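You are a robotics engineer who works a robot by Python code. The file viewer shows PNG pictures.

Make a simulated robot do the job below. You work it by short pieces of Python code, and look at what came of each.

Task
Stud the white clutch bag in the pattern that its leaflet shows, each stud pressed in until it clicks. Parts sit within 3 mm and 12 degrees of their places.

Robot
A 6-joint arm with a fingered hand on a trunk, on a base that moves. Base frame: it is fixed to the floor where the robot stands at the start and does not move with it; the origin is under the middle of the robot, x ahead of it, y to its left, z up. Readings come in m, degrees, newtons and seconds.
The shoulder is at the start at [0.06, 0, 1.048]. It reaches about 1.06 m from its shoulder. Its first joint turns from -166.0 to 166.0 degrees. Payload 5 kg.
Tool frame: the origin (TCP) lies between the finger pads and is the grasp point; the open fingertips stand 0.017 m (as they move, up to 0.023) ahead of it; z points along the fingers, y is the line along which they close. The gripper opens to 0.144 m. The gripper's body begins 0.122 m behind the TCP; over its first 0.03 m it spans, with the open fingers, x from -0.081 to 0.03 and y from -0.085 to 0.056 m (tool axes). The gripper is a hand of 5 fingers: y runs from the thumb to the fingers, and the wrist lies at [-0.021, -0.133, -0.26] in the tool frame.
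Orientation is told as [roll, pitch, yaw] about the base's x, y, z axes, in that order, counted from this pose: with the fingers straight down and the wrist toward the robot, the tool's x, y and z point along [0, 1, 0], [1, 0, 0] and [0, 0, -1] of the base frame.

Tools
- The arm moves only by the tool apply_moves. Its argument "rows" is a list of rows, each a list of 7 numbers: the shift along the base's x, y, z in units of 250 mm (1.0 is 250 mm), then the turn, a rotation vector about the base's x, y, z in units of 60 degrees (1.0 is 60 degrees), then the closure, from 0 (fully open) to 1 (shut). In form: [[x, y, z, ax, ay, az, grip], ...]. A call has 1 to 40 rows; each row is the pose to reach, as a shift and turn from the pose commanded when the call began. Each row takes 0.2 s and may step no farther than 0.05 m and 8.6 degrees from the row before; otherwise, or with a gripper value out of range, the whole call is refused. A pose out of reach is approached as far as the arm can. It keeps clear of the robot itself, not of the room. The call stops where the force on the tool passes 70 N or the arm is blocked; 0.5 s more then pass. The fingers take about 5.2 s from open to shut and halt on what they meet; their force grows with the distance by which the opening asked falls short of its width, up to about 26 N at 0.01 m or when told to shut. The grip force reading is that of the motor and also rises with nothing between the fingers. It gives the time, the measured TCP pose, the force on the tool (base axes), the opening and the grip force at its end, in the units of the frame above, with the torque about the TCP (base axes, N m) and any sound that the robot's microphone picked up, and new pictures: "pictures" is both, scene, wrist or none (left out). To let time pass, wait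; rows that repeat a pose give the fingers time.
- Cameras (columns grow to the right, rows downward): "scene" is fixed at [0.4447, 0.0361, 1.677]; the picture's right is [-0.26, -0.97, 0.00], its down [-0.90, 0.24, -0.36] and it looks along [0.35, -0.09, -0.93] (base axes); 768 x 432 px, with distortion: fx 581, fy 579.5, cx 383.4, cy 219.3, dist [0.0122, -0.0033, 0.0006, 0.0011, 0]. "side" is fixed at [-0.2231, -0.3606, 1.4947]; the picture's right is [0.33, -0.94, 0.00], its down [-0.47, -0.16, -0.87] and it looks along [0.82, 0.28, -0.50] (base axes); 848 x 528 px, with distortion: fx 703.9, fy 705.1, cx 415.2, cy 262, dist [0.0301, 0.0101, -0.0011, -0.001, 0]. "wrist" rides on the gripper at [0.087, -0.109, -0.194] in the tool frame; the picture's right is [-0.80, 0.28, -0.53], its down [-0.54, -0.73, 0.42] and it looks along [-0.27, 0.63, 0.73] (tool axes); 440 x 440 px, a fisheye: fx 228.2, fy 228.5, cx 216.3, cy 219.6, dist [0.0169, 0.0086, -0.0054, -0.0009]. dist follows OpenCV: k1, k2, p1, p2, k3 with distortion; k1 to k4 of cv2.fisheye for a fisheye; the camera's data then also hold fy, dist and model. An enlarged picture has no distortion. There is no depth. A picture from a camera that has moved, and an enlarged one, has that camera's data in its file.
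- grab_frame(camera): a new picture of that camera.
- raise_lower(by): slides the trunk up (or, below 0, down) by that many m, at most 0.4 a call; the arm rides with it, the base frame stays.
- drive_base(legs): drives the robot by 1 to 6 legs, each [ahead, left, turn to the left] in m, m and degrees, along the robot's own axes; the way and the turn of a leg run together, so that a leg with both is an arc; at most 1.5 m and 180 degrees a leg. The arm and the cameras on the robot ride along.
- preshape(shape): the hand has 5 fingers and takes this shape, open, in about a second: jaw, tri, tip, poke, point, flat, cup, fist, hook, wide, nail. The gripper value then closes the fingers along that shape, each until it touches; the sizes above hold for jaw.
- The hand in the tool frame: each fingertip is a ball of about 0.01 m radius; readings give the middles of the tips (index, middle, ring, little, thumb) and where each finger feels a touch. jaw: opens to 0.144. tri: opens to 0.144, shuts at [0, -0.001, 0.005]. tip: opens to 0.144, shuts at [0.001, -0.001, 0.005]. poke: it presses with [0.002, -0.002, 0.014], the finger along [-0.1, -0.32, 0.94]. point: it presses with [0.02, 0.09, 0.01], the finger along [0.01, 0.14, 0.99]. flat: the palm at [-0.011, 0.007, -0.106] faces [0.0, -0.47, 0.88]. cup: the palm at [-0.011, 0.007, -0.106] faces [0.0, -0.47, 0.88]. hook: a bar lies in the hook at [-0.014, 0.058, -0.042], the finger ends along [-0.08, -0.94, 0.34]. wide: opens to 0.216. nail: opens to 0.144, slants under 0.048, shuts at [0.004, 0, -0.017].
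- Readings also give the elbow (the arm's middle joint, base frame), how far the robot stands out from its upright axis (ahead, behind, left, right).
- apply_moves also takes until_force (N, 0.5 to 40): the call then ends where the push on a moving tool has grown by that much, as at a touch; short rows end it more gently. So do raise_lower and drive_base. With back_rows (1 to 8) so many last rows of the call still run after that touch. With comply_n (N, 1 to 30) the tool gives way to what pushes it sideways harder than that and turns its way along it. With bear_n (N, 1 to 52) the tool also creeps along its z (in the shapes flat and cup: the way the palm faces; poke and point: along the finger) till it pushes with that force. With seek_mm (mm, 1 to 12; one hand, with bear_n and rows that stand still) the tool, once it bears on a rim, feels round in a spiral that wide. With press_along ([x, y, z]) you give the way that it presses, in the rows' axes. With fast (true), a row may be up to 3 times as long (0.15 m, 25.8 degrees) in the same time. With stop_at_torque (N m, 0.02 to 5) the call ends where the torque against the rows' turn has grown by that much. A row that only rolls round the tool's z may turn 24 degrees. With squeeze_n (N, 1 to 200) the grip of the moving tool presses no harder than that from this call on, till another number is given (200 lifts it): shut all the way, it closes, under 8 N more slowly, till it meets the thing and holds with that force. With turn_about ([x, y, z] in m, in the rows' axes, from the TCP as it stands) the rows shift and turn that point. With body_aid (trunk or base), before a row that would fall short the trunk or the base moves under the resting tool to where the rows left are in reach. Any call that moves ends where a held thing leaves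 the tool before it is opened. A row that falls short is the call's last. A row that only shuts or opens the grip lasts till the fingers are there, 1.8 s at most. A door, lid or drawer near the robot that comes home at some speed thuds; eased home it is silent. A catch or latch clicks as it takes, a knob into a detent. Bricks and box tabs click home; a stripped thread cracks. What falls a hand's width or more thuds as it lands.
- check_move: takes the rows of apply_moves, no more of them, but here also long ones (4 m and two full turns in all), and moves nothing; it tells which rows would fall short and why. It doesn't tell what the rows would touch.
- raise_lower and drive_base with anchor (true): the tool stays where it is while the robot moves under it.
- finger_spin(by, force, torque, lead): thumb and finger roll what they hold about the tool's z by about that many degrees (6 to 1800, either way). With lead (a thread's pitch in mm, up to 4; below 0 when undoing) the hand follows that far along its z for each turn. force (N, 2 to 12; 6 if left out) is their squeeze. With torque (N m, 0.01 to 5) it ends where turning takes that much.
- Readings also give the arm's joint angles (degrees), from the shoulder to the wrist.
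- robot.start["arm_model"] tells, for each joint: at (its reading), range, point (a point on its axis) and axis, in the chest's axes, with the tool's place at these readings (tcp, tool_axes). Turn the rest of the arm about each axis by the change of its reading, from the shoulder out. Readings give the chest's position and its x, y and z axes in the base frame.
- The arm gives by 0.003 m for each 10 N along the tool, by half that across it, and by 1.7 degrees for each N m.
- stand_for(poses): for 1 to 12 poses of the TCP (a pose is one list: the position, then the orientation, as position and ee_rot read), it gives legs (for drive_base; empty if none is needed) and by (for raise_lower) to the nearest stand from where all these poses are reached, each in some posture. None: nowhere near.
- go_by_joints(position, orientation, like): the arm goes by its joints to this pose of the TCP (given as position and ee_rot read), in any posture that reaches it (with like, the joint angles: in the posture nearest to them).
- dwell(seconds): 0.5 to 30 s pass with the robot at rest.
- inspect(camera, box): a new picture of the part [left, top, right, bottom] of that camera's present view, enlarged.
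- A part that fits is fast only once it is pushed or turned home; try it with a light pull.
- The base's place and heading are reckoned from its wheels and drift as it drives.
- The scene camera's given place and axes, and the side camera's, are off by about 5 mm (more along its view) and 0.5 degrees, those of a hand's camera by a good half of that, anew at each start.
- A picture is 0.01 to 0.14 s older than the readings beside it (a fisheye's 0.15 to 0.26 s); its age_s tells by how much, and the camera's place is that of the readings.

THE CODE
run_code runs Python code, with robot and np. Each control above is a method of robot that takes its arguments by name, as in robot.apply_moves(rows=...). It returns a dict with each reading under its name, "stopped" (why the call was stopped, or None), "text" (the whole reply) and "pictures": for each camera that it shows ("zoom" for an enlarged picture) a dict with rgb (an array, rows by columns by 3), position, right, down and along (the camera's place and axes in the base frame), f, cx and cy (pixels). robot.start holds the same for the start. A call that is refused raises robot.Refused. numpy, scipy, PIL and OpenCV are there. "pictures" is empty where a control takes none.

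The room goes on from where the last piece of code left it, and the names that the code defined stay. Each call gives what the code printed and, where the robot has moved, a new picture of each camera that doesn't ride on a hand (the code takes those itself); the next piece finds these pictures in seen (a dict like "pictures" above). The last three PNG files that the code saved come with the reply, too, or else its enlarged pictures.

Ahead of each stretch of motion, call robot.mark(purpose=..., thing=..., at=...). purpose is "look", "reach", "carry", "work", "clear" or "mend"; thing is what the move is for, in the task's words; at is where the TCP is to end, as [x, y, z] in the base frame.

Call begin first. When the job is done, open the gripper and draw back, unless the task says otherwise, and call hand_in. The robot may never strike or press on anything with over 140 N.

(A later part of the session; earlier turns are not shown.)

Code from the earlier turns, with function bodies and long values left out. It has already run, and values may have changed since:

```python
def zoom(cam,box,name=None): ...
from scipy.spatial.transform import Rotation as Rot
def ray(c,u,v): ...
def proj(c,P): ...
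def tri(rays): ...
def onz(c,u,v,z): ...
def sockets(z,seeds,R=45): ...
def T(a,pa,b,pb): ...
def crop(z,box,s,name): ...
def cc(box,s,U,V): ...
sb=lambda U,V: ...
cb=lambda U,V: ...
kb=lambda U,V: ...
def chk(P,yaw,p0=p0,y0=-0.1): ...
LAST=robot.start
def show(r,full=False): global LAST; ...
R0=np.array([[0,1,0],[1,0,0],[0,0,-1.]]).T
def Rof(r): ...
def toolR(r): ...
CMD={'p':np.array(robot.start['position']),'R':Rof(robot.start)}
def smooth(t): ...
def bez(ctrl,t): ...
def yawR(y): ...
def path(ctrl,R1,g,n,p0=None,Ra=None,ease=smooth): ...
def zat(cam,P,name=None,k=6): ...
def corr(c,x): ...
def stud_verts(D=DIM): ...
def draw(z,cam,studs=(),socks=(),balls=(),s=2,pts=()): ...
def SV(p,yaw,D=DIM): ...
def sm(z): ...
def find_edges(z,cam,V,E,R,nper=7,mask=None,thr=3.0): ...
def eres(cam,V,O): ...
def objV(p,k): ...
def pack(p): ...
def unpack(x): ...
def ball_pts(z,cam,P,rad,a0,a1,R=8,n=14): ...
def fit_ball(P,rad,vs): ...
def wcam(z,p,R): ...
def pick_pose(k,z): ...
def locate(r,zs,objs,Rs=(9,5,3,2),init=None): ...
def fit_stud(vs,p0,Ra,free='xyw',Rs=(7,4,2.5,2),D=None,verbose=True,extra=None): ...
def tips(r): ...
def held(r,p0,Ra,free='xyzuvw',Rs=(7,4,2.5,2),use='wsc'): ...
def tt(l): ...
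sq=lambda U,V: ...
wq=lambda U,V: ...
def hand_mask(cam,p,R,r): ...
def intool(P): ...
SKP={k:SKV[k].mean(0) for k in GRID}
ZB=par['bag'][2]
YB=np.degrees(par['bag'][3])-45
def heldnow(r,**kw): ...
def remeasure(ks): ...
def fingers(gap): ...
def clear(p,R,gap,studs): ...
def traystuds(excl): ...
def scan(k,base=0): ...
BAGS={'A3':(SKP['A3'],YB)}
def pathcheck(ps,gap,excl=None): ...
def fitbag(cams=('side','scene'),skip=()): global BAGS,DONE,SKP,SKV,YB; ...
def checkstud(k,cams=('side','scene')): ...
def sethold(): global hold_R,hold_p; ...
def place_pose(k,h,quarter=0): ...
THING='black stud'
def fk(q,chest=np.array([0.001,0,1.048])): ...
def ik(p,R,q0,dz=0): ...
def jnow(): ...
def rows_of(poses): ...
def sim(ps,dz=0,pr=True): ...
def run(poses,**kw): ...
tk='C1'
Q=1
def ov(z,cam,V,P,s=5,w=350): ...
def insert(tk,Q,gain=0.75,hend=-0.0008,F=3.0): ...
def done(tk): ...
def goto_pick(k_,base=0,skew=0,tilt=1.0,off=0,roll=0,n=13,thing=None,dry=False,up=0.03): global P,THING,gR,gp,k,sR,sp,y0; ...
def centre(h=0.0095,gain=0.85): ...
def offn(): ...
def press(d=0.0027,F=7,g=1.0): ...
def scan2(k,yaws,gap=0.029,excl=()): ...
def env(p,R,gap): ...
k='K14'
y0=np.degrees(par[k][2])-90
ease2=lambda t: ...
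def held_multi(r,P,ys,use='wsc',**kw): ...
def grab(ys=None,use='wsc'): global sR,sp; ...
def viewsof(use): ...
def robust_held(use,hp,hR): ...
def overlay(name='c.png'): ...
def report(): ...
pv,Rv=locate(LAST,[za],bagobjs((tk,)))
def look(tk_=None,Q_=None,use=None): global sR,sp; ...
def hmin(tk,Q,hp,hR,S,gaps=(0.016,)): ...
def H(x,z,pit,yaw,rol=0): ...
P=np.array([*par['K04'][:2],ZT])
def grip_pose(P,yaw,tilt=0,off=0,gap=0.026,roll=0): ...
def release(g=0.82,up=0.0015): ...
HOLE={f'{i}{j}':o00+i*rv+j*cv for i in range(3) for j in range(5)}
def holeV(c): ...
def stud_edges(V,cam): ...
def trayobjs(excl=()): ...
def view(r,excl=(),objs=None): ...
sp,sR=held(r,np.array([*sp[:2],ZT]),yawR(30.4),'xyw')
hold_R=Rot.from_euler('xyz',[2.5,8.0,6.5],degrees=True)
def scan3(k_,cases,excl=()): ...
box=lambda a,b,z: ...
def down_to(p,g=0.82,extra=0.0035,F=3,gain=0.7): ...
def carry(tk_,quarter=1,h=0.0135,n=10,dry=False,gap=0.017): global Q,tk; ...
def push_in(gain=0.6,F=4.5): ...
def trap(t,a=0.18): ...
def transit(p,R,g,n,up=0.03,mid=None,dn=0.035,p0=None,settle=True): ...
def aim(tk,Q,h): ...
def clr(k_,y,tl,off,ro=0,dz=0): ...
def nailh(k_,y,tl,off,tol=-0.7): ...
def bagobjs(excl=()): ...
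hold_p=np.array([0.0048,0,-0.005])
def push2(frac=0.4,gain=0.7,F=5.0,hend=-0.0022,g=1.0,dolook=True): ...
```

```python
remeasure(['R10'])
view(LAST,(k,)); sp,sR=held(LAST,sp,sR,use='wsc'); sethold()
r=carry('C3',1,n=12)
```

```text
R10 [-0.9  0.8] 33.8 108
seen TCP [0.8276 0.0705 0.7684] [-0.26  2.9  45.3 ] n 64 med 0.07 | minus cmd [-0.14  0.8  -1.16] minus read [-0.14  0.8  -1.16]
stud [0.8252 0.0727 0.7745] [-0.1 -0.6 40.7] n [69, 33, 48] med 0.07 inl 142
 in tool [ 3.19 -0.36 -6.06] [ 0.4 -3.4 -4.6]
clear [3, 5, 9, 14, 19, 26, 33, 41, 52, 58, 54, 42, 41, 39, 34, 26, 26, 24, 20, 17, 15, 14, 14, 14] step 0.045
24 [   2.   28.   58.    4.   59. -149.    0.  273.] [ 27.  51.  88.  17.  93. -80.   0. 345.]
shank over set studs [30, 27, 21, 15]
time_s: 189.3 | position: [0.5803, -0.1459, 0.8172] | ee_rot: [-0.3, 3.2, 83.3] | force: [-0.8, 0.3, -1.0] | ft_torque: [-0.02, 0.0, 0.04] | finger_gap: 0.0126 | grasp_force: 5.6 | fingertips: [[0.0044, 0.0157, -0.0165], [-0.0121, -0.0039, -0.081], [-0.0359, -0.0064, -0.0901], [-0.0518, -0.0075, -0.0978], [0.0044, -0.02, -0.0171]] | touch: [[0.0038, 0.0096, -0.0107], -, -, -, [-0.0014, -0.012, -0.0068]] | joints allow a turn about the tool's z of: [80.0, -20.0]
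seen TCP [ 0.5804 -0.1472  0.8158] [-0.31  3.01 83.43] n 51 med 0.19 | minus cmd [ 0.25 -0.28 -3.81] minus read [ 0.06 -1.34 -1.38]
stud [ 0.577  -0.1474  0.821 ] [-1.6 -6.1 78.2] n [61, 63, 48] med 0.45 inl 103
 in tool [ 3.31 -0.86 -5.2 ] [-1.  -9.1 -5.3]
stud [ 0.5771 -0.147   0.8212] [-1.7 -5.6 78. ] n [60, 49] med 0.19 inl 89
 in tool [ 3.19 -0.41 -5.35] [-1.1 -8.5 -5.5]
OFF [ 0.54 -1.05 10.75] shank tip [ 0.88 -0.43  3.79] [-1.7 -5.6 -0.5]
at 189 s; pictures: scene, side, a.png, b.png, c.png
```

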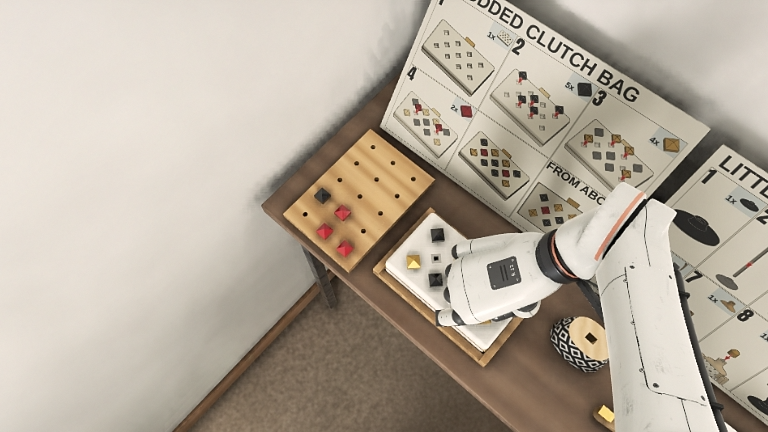

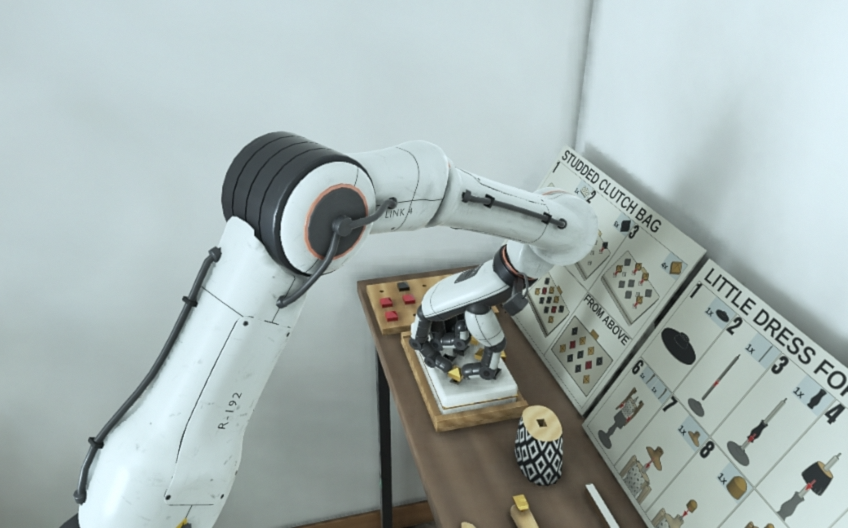

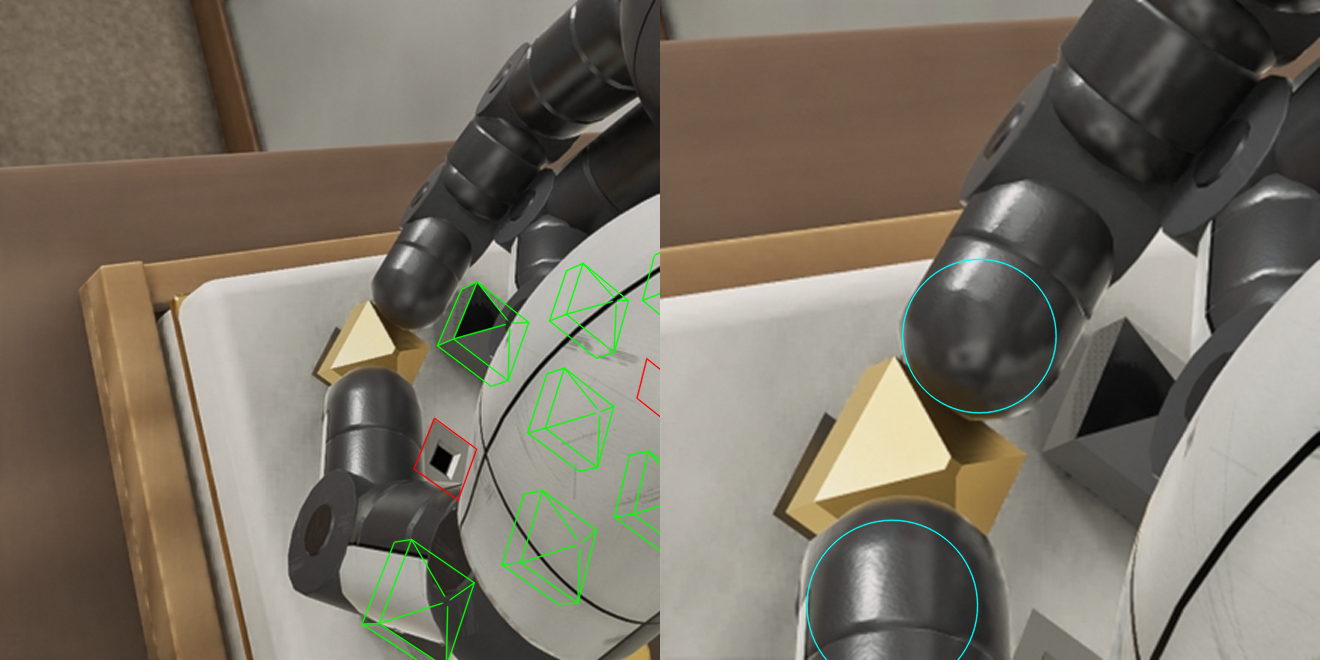

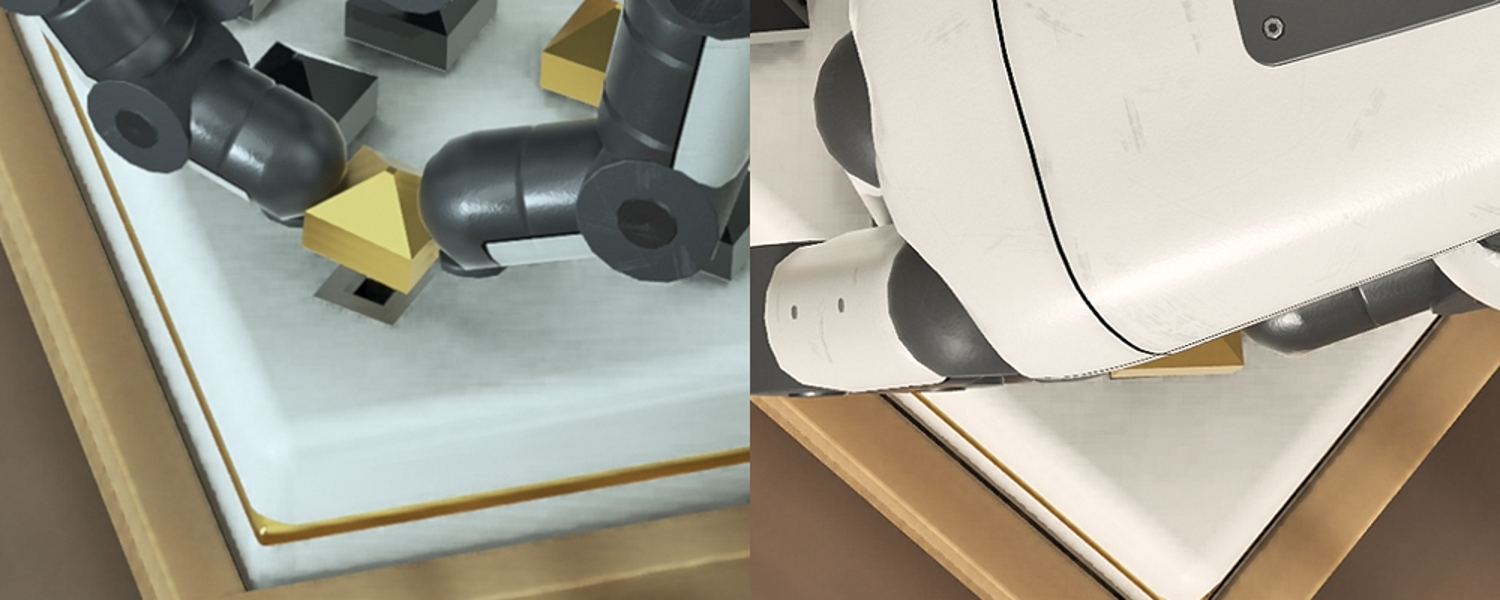

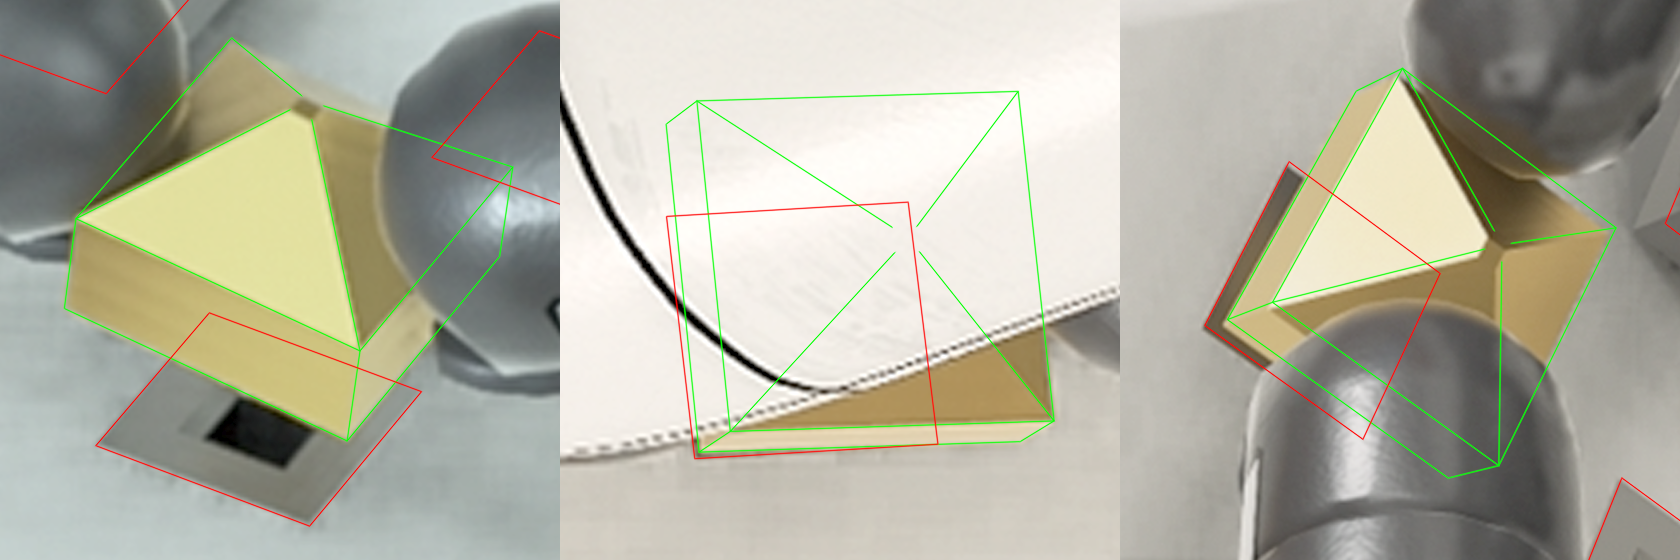

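```python
look(use='ws')
assert offn()<0.0018
r=push2(frac=0.4,dolook=False); look(use='ws')
```

```text
seen TCP [ 0.5803 -0.1474  0.816 ] [-0.41  3.13 83.51] n 48 med 0.16 | minus cmd [ 0.19 -0.43 -3.64] minus read [-0.   -1.48 -1.21]
stud [ 0.5769 -0.1476  0.821 ] [-1.4 -5.6 78.2] n [62, 62] med 0.22 inl 86
 in tool [ 3.33 -0.86 -5.04] [-0.6 -8.6 -5.4]
OFF [ 0.27 -1.63 10.63] shank tip [ 0.57 -1.    3.67] [-1.4 -5.6 -0.3]
time_s: 191.9 | position: [0.5802, -0.1457, 0.8077] | ee_rot: [0.2, 5.7, 83.2] | force: [0.2, -0.1, 0.8] | ft_torque: [-0.03, -0.01, -0.01] | finger_gap: 0.0128 | grasp_force: 5.0 | fingertips: [[0.0044, 0.0157, -0.0165], [-0.0121, -0.0039, -0.081], [-0.0359, -0.0064, -0.0901], [-0.0518, -0.0075, -0.0978], [0.0044, -0.0193, -0.0184]] | touch: [[0.0035, 0.0094, -0.0115], -, -, -, [-0.0006, -0.0109, -0.0065]] | joints allow a turn about the tool's z of: [80.0, -20.0] | heard: snap | stopped in row 9: the force on the tool changed by as much as was asked; the commanded pose now lies on the row's line, as far along as the tool got
seen TCP [ 0.5795 -0.147   0.8067] [-0.07  5.92 83.49] n 37 med 0.17 | minus cmd [-0.66 -1.28 -1.03] minus read [-0.66 -1.28 -1.03]
stud [ 0.5764 -0.1463  0.811 ] [-0.3 -0.3 78. ] n [62, 51] med 0.2 inl 79
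 in tool [ 3.24 -0.11 -4.38] [ 0.4 -6.2 -5.5]
OFF [-0.26 -0.3   0.63] shank tip [-0.22 -0.27 -6.37] [-0.3 -0.3 -0.4]
at 192 s; pictures: scene, side, a.png, b.png, c.png
```

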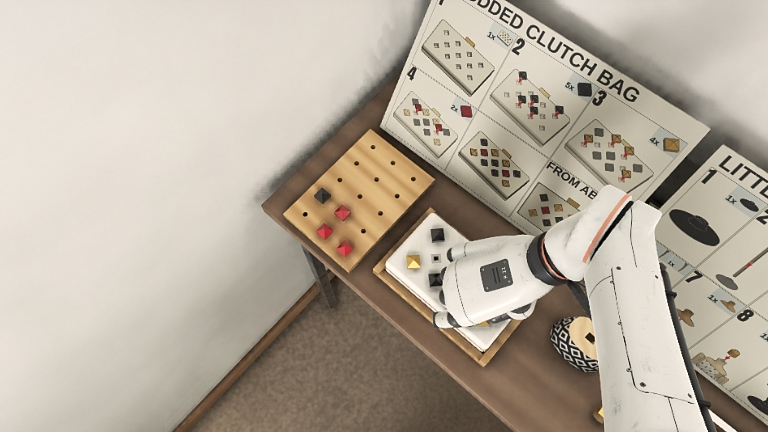

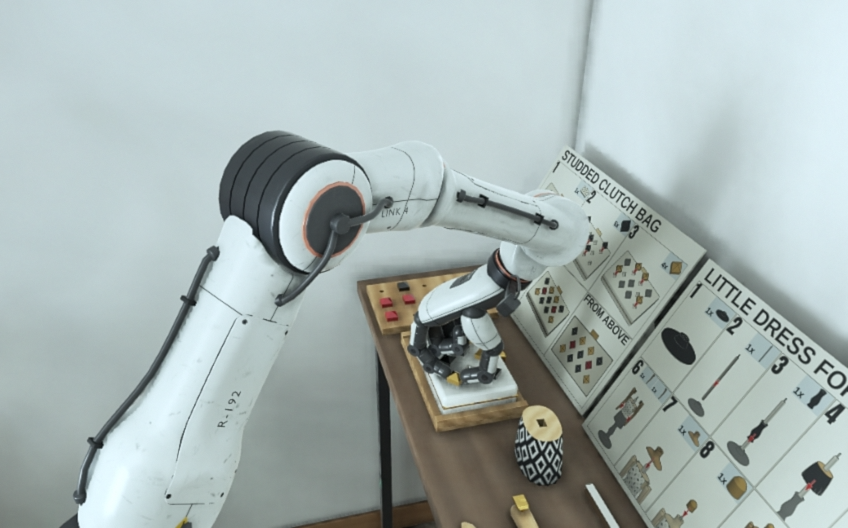

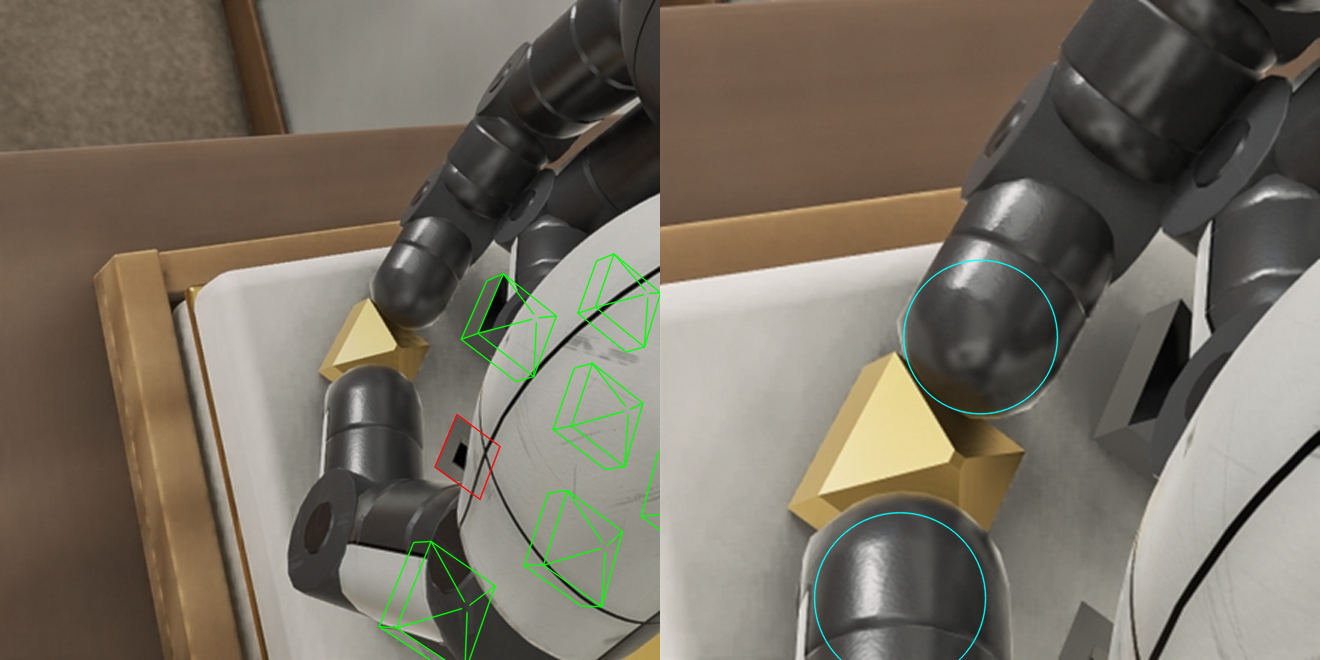

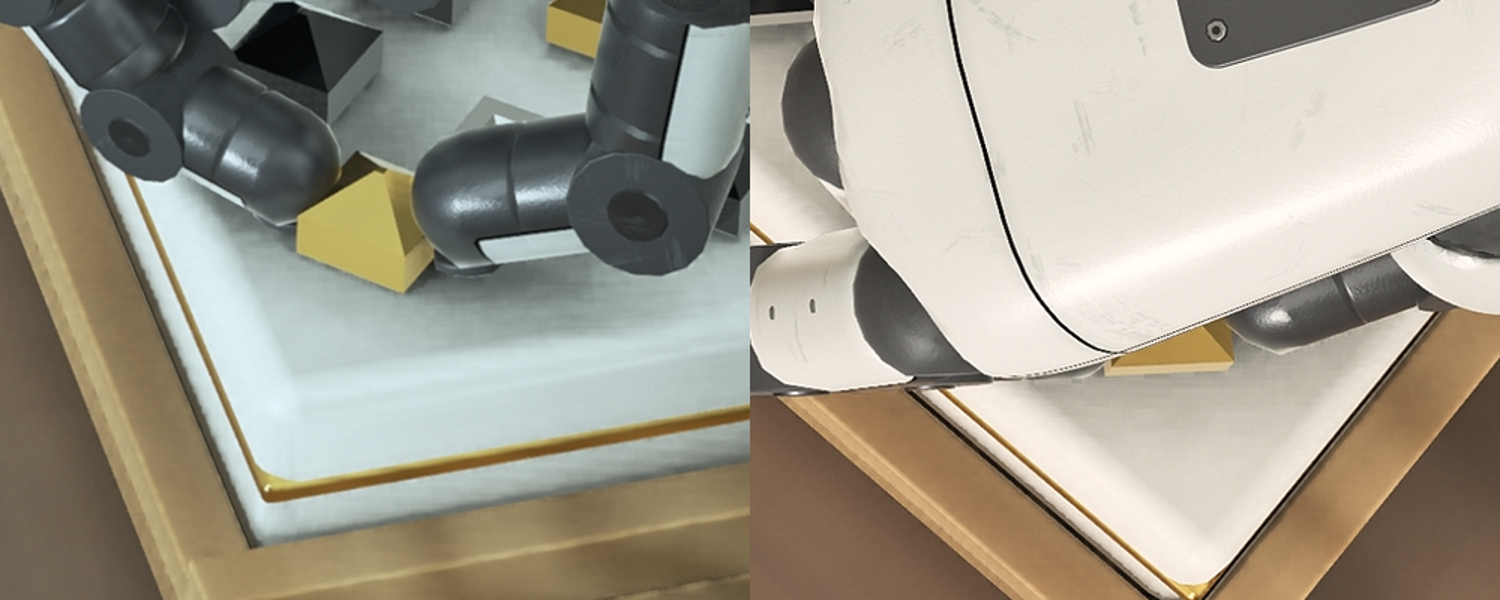

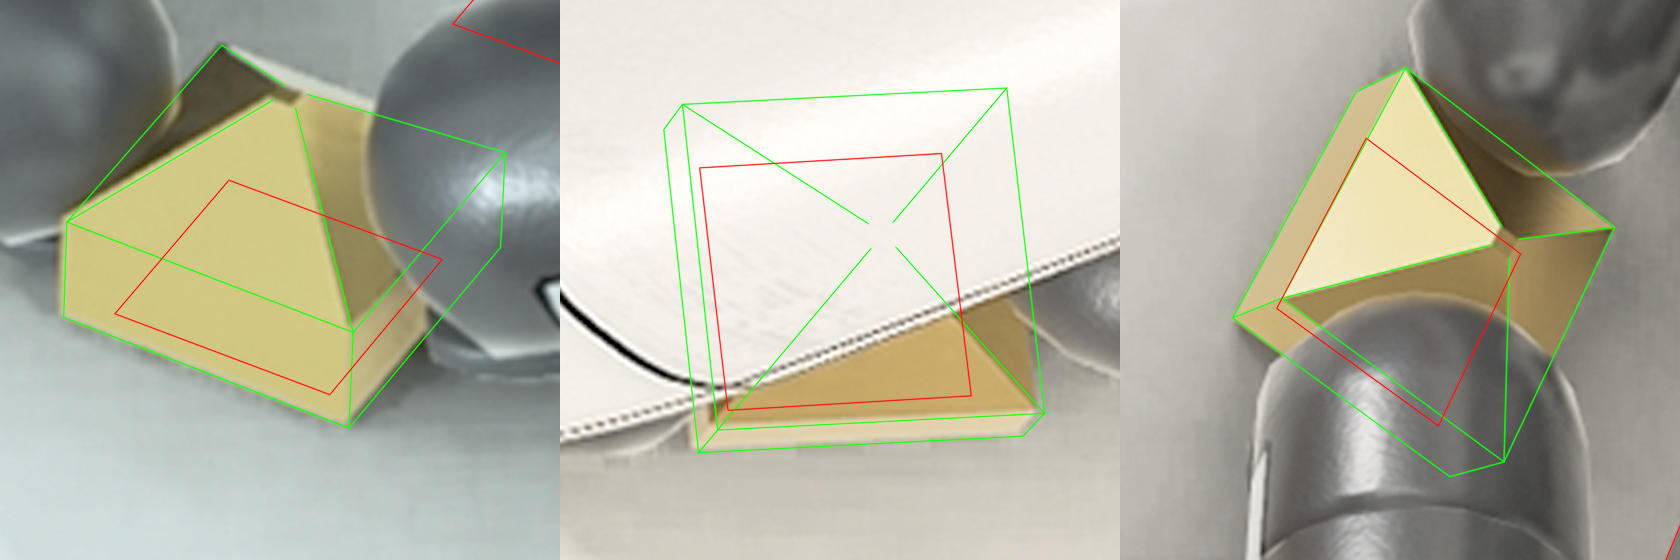

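```python
done('C3')
for Q_,yw,xs in [(1,0,3),(1,4,3),(1,7,3),(0,0,3),(0,-4,3),(0,-7,3)]:
    print('Q',Q_,'yaw',yw)
    for z in (-7,-5.3,-4):
        print('   z',z,[(pt,hmin('B0',Q_,np.array([xs,-1,z])/1000,Rot.from_euler('xyz',[0,pt,yw],degrees=True),BAGS,gaps=(0.0145,)),hmin('B0',Q_,np.array([xs,-1,z])/1000,Rot.from_euler('xyz',[0,pt,yw],degrees=True),BAGS,gaps=(0.02,))) for pt in (2,0,-3,-6)])
for Q_,yw in [(1,4),(0,-4)]:
    for xs in (0,1.5,3,4.5,6):
        print(Q_,xs,[(pt,float(hmin('B0',Q_,np.array([xs,-1,-4.3])/1000,Rot.from_euler('xyz',[0,pt,yw],degrees=True),BAGS,gaps=(0.0145,)))) for pt in (2,0,-3,-6)])
remeasure(['R10','R11','R20','K01'])
```

```text
Q 1 yaw 0
   z -7 [(2, np.float64(10.75), np.float64(11.5)), (0, np.float64(9.5), np.float64(10.25)), (-3, np.float64(10.75), np.float64(11.75)), (-6, None, None)]
   z -5.3 [(2, np.float64(9.0), np.float64(10.0)), (0, np.float64(7.75), np.float64(8.5)), (-3, np.float64(9.25), np.float64(10.25)), (-6, np.float64(11.0), None)]
   z -4 [(2, np.float64(7.75), np.float64(8.5)), (0, np.float64(6.5), np.float64(7.25)), (-3, np.float64(7.75), np.float64(9.0)), (-6, np.float64(9.75), np.float64(10.75))]
Q 1 yaw 4
   z -7 [(2, np.float64(10.25), np.float64(11.0)), (0, np.float64(9.0), np.float64(9.5)), (-3, np.float64(10.0), np.float64(11.0)), (-6, np.float64(11.5), None)]
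   z -5.3 [(2, np.float64(8.5), np.float64(9.25)), (0, np.float64(7.25), np.float64(8.0)), (-3, np.float64(8.25), np.float64(9.25)), (-6, np.float64(10.0), np.float64(11.0))]
   z -4 [(2, np.float64(7.25), np.float64(8.0)), (0, np.float64(6.0), np.float64(6.5)), (-3, np.float64(7.0), np.float64(8.0)), (-6, np.float64(8.75), np.float64(9.75))]
Q 1 yaw 7
   z -7 [(2, np.float64(9.5), np.float64(10.0)), (0, np.float64(8.25), np.float64(8.75)), (-3, np.float64(9.25), np.float64(10.25)), (-6, np.float64(10.75), np.float64(11.75))]
   z -5.3 [(2, np.float64(7.75), np.float64(8.25)), (0, np.float64(6.5), np.float64(7.0)), (-3, np.float64(7.5), np.float64(8.5)), (-6, np.float64(9.25), np.float64(10.25))]
   z -4 [(2, np.float64(6.5), np.float64(7.0)), (0, np.float64(5.25), np.float64(5.75)), (-3, np.float64(6.25), np.float64(7.25)), (-6, np.float64(8.0), np.float64(9.0))]
Q 0 yaw 0
   z -7 [(2, np.float64(9.0), np.float64(10.0)), (0, np.float64(10.25), np.float64(11.0)), (-3, None, None), (-6, None, None)]
   z -5.3 [(2, np.float64(7.5), np.float64(8.5)), (0, np.float64(8.5), np.float64(9.25)), (-3, np.float64(10.5), np.float64(11.25)), (-6, None, None)]
   z -4 [(2, np.float64(6.25), np.float64(7.25)), (0, np.float64(7.25), np.float64(8.0)), (-3, np.float64(9.0), np.float64(9.75)), (-6, np.float64(11.0), np.float64(11.75))]
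Q 0 yaw -4
   z -7 [(2, np.float64(8.25), np.float64(9.25)), (0, np.float64(9.25), np.float64(10.0)), (-3, np.float64(11.25), np.float64(11.75)), (-6, None, None)]
   z -5.3 [(2, np.float64(6.5), np.float64(7.5)), (0, np.float64(7.5), np.float64(8.25)), (-3, np.float64(9.5), np.float64(10.25)), (-6, np.float64(11.25), None)]
   z -4 [(2, np.float64(5.25), np.float64(6.25)), (0, np.float64(6.25), np.float64(7.0)), (-3, np.float64(8.25), np.float64(8.75)), (-6, np.float64(10.0), np.float64(10.75))]
Q 0 yaw -7
   z -7 [(2, np.float64(7.5), np.float64(8.5)), (0, np.float64(8.5), np.float64(9.25)), (-3, np.float64(10.25), np.float64(11.0)), (-6, None, None)]
   z -5.3 [(2, np.float64(6.0), np.float64(6.75)), (0, np.float64(6.75), np.float64(7.5)), (-3, np.float64(8.5), np.float64(9.25)), (-6, np.float64(10.5), np.float64(11.0))]
   z -4 [(2, np.float64(4.5), np.float64(5.5)), (0, np.float64(5.5), np.float64(6.25)), (-3, np.float64(7.25), np.float64(8.0)), (-6, np.float64(9.0), np.float64(9.75))]
1 0 [(2, 6.0), (0, 6.75), (-3, 8.5), (-6, 10.5)]
1 1.5 [(2, 6.75), (0, 6.0), (-3, 7.75), (-6, 9.75)]
1 3 [(2, 7.5), (0, 6.25), (-3, 7.25), (-6, 9.0)]
1 4.5 [(2, 8.0), (0, 6.75), (-3, 6.5), (-6, 8.25)]
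1 6 [(2, 8.25), (0, 7.0), (-3, 5.75), (-6, 7.5)]
0 0 [(2, 6.75), (0, 5.5), (-3, 6.75), (-6, 8.5)]
0 1.5 [(2, 6.25), (0, 5.75), (-3, 7.75), (-6, 9.5)]
0 3 [(2, 5.5), (0, 6.5), (-3, 8.5), (-6, 10.5)]
0 4.5 [(2, 6.0), (0, 7.25), (-3, 9.25), (-6, 11.0)]
0 6 [(2, 6.5), (0, 7.75), (-3, 9.5), (-6, 11.5)]
R10 [-0. -0.] 33.7 182
R11 [-0. -0.] 33.4 173
R20 [-0. -0.] 32.8 182
K01 [-0.  0.] 33.4 168
at 192 s; pictures: 575_zoom.png, 576_zoom.png, 577_zoom.png
```

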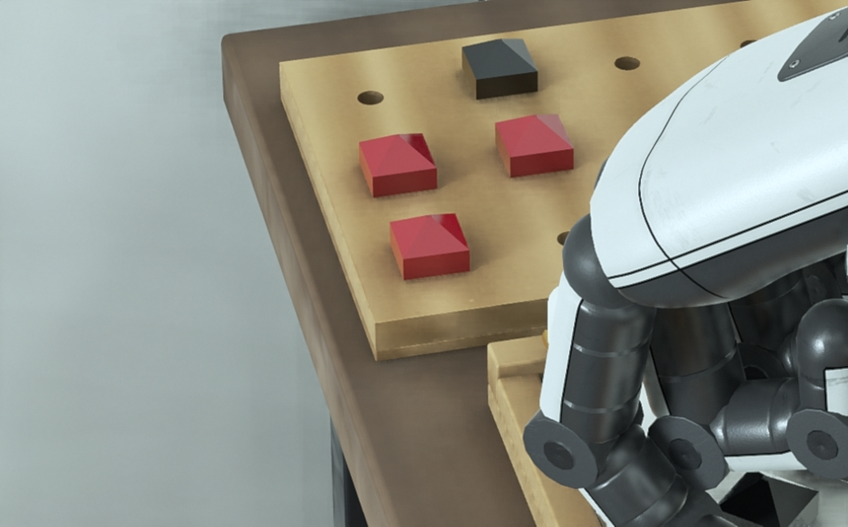

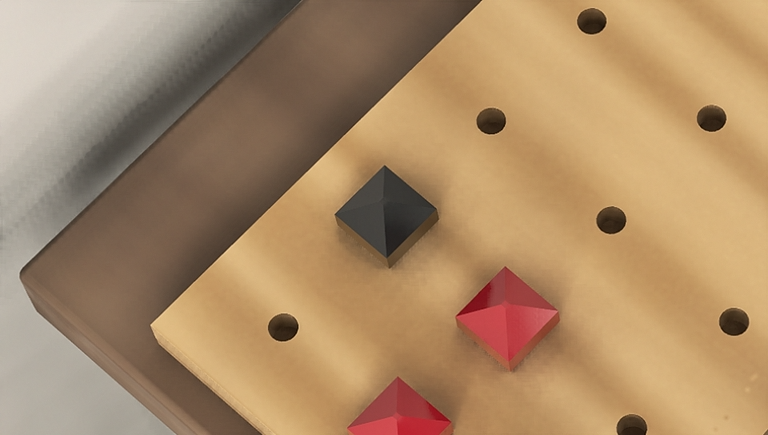

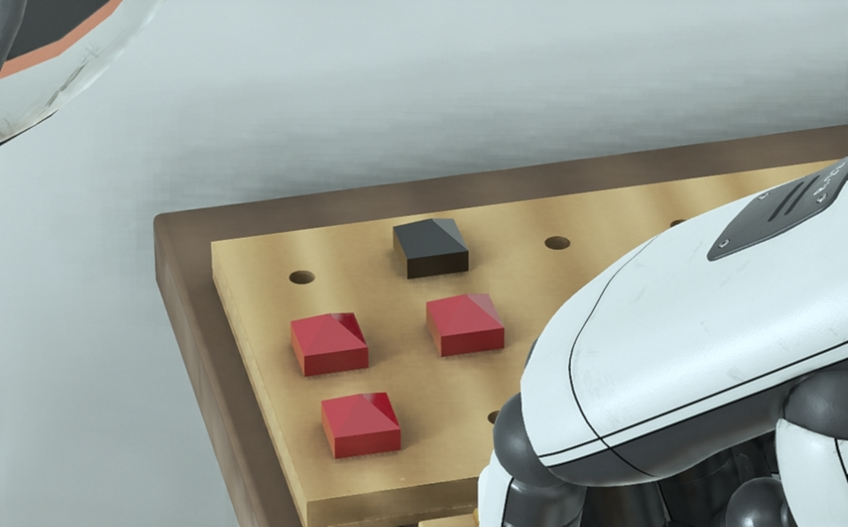

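```python
scan3('R20',[(-57.2+s,0,0,0) for s in (0,-8,-12,-15)]+[(32.8+s,t,-1,0) for s in (-12,-16,-20) for t in (0,2)])
for s in (-12,-15,-18,-21):
    print(s,[(t,dz,clr('R20',32.8+s,t,-1,dz=dz)) for t in (0,1.5) for dz in (3,)])
```

```text
R20 (-57.2, 0, 0, 0) 25.5 {'leaf': 147, 'bag': 13, 'frame': 28, 'wall': 70, 'camleaf': 350} [-11.  36.  87. -62.  61.  79.] 0.0
R20 (-65.2, 0, 0, 0) 23.0 {'leaf': 148, 'bag': 13, 'frame': 27, 'wall': 56, 'camleaf': 339} [-12.  39.  82. -62.  69.  82.] 0.0
R20 (-69.2, 0, 0, 0) 21.8 {'leaf': 149, 'bag': 13, 'frame': 27, 'wall': 50, 'camleaf': 332} [-13.  40.  80. -63.  73.  83.] 0.0
R20 (-72.2, 0, 0, 0) 20.8 {'leaf': 150, 'bag': 14, 'frame': 27, 'wall': 46, 'camleaf': 327} [-13.  41.  78. -63.  76.  84.] 0.0
R20 (20.799999999999997, 0, -1, 0) -4.9 {'leaf': 148, 'bag': 10, 'frame': 3, 'wall': 111, 'camleaf': 353} [  5.  31.  94.  31.  29. -64.] 0.0
R20 (20.799999999999997, 2, -1, 0) -3.5 {'leaf': 149, 'bag': 10, 'frame': 2, 'wall': 112, 'camleaf': 352} [  5.  31.  96.  37.  27. -69.] 0.0
R20 (16.799999999999997, 0, -1, 0) -3.9 {'leaf': 149, 'bag': 14, 'frame': 5, 'wall': 112, 'camleaf': 358} [  4.  31.  95.  28.  26. -56.] 0.0
R20 (16.799999999999997, 2, -1, 0) -2.7 {'leaf': 150, 'bag': 14, 'frame': 4, 'wall': 113, 'camleaf': 357} [  4.  30.  97.  35.  24. -62.] 0.0
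R20 (12.799999999999997, 0, -1, 0) -2.5 {'leaf': 151, 'bag': 18, 'frame': 8, 'wall': 113, 'camleaf': 362} [  3.  30.  97.  23.  23. -46.] 0.0
R20 (12.799999999999997, 2, -1, 0) -1.4 {'leaf': 151, 'bag': 18, 'frame': 7, 'wall': 115, 'camleaf': 362} [  3.  29.  98.  30.  20. -52.] 0.0
-12 [(0, 3, (np.float64(-2.2), 11, 5, 111)), (1.5, 3, (np.float64(-1.3), 10, 4, 112))]
-15 [(0, 3, (np.float64(-1.6), 13, 7, 112)), (1.5, 3, (np.float64(-0.7), 13, 6, 113))]
-18 [(0, 3, (np.float64(-0.8), 16, 8, 113)), (1.5, 3, (np.float64(-0.0), 16, 8, 114))]
-21 [(0, 3, (np.float64(0.1), 19, 10, 114)), (1.5, 3, (np.float64(0.8), 19, 10, 115))]
at 192 s; pictures: none, as the robot has not moved
```

```python
r=release(up=0.003)
r=goto_pick('R20',base=0,skew=-17,tilt=0.5,off=-0.001,n=13,thing='red stud',up=0.035)
fitbag(); checkstud('C3')
```

```text
time_s: 193.8 | position: [0.581, -0.1473, 0.8096] | ee_rot: [0.2, 5.7, 83.2] | force: [-0.5, -0.5, 0.0] | ft_torque: [-0.03, -0.03, 0.05] | finger_gap: 0.0268 | grasp_force: 0.0 | fingertips: [[0.003, 0.0246, -0.0159], [-0.0119, -0.006, -0.0674], [-0.0369, -0.009, -0.0789], [-0.0508, -0.0123, -0.0877], [0.0033, -0.0255, -0.0176]] | joints allow a turn about the tool's z of: [80.0, -20.0]
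grip clearance {'R11': 8.3, 'R10': -3.3}
clear [5, 10, 17, 26, 34, 46, 48, 46, 41, 29, 20, 16, 9, 3, 1, 1] step 0.04
[   4.   23.   88.    3.   25. -147.    0.  277.] [ 26.  30.  96.  28.  92. -53.   0. 393.]
time_s: 197.1 | position: [0.7491, 0.0189, 0.774] | ee_rot: [-0.1, -0.6, 16.2] | force: [-0.8, -1.5, 0.0] | ft_torque: [-0.02, 0.02, -0.01] | finger_gap: 0.0268 | grasp_force: 0.0 | fingertips: [[0.003, 0.0246, -0.0159], [-0.0119, -0.006, -0.0674], [-0.0359, -0.0097, -0.0788], [-0.0508, -0.012, -0.0874], [0.0033, -0.0255, -0.0176]] | joints allow a turn about the tool's z of: [0.0, -90.0]
seen TCP [0.7491 0.0192 0.7724] [ 0.2  -0.41 16.03] n 146 med 0.14 | minus cmd [ 0.49  0.19 -0.17] minus read [-0.03  0.29 -1.62]
stud [0.7468 0.0228 0.7745] [ 0.   0.  32.8] n [86, 0, 17] med 0.2 inl 85
 in tool [ 4.12 -1.18 -2.1 ] [-0.1  0.5 16.7]
want-seen [ 0.   0.1 -4.8]
bag moved [-0.01 -0.  ] -0.01 n 148 med 0.16
C3 off mm [ 0.03 -0.06  0.5 ] [-0.1 -0.2 -0.7] 174
at 197 s; pictures: scene, side, a.png, b.png
```

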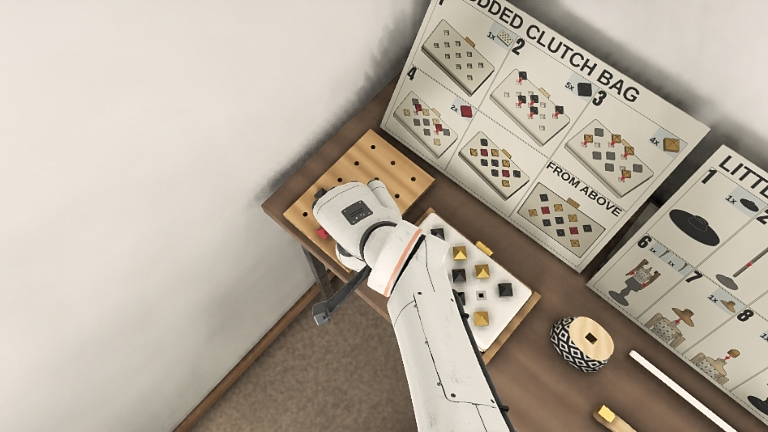

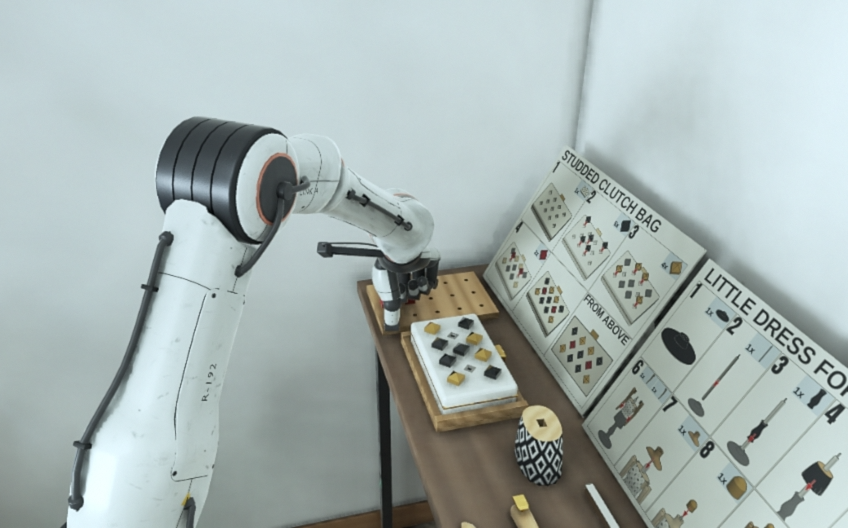

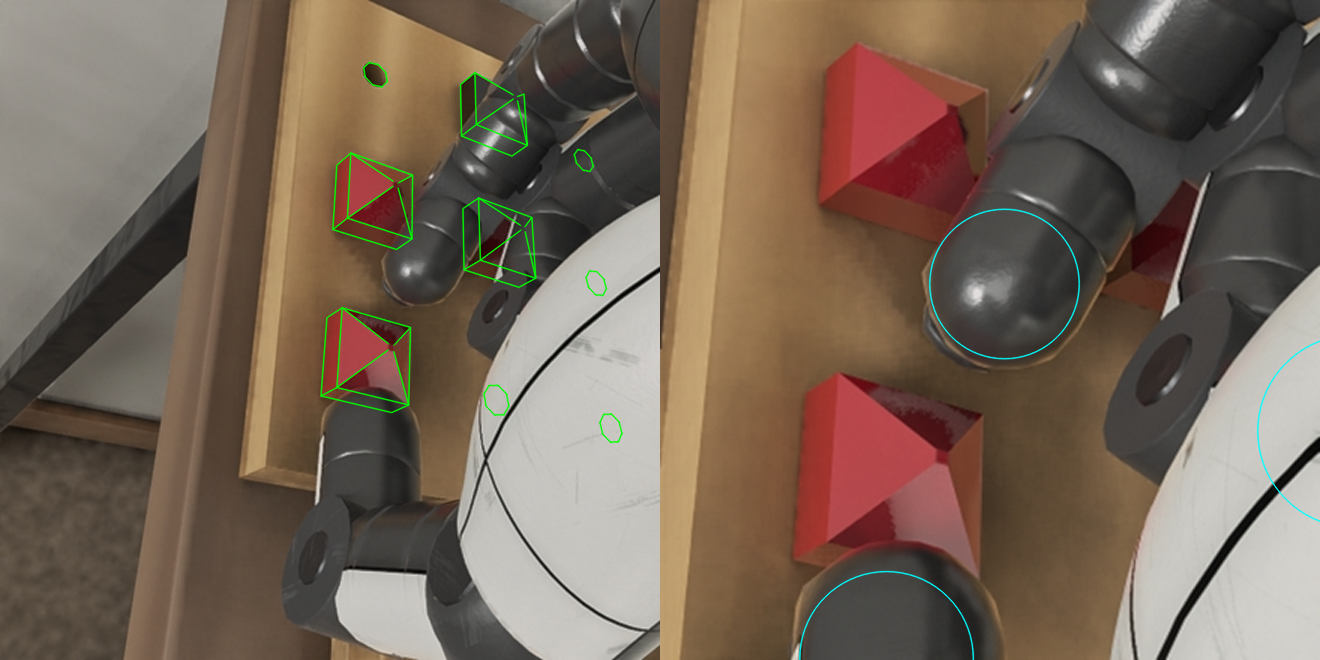

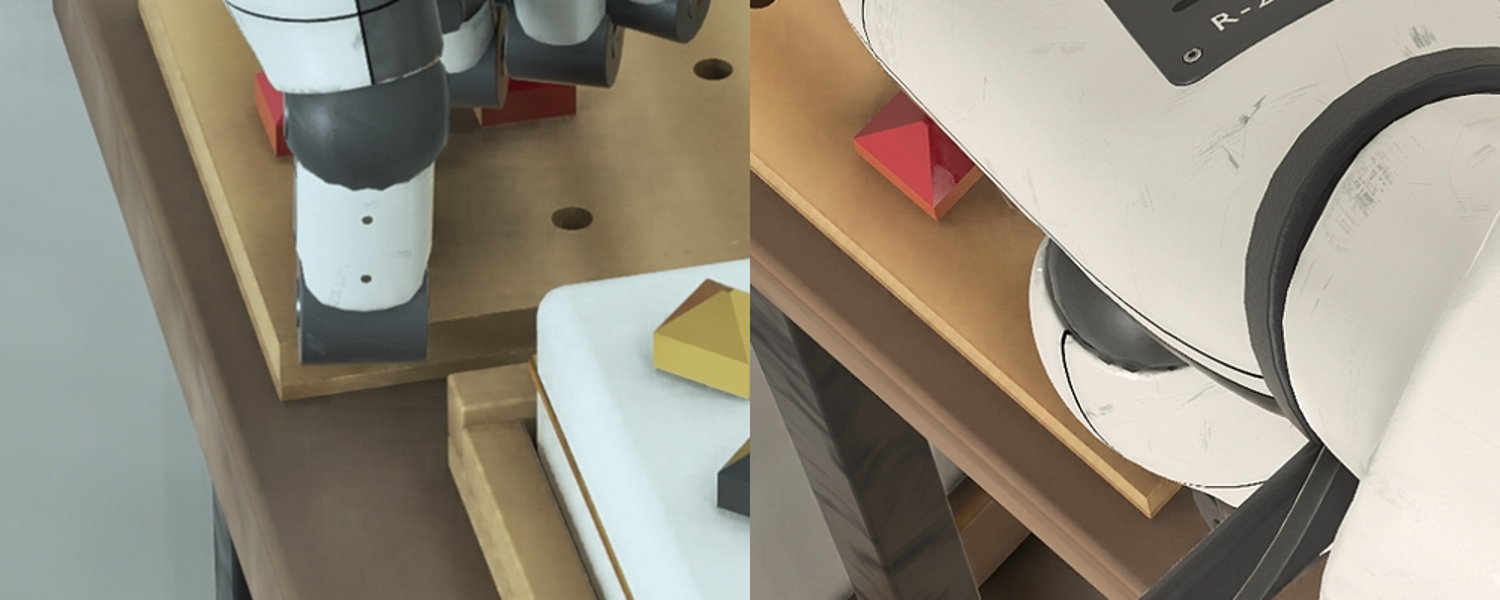

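```python
def grab_high(want=(0.0034,-0.0012,-0.0040),ys=None,use='w'):
    global sp,sR
    d=Rv.as_matrix()@R0@(intool(sp)-np.array(want)); q=CMD['p']+d*[0.8,0.8,1]
    r=run([(q,CMD['R'],0.82),(q,CMD['R'],1.0)],squeeze_n=5)
    view(r,(k,))
    vs=viewsof(use)
    best=max((fit_stud(vs,P,yawR(y),'xyw',verbose=False) for y in (ys or (y0,y0-4,y0-8,y0-12,y0-16))),key=lambda o:o[2])
    sp,sR=held(r,best[0],best[1],'xyw',Rs=(4,2.5,2),use=use); sethold(); overlay()
    return r
r=grab_high()
print('off hole',((sp-HOLE['20'])*1000).round(1), hmin('B0',1,hold_p,hold_R,BAGS,gaps=(0.0135,)))
```

```text
time_s: 198.6 | position: [0.7492, 0.0195, 0.7705] | ee_rot: [-0.1, -0.6, 16.2] | force: [-0.8, -0.9, 2.9] | ft_torque: [0.0, -0.01, -0.02] | finger_gap: 0.015 | grasp_force: 3.2 | fingertips: [[0.0039, 0.0169, -0.0162], [-0.0118, -0.0052, -0.074], [-0.035, -0.0097, -0.0844], [-0.0509, -0.0107, -0.0932], [0.0026, -0.02, -0.0177]] | touch: [[-0.0005, 0.0079, -0.0097], -, -, -, [0.0039, -0.0126, -0.0126]] | joints allow a turn about the tool's z of: [0.0, -90.0]
seen TCP [0.7491 0.0189 0.7683] [ 0.57 -0.68 16.5 ] n 85 med 0.25 | minus cmd [ 0.61 -0.62 -2.36] minus read [-0.15 -0.55 -2.21]
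stud [0.7461 0.0215 0.7745] [ 0.   0.  24.6] n [69] med 0.24 inl 59
 in tool [ 3.37 -1.99 -6.18] [-0.5  0.8  8.1]
off hole [-1. -0.  0.] 7.5
at 199 s; pictures: scene, side, a.png, b.png, c.png
```

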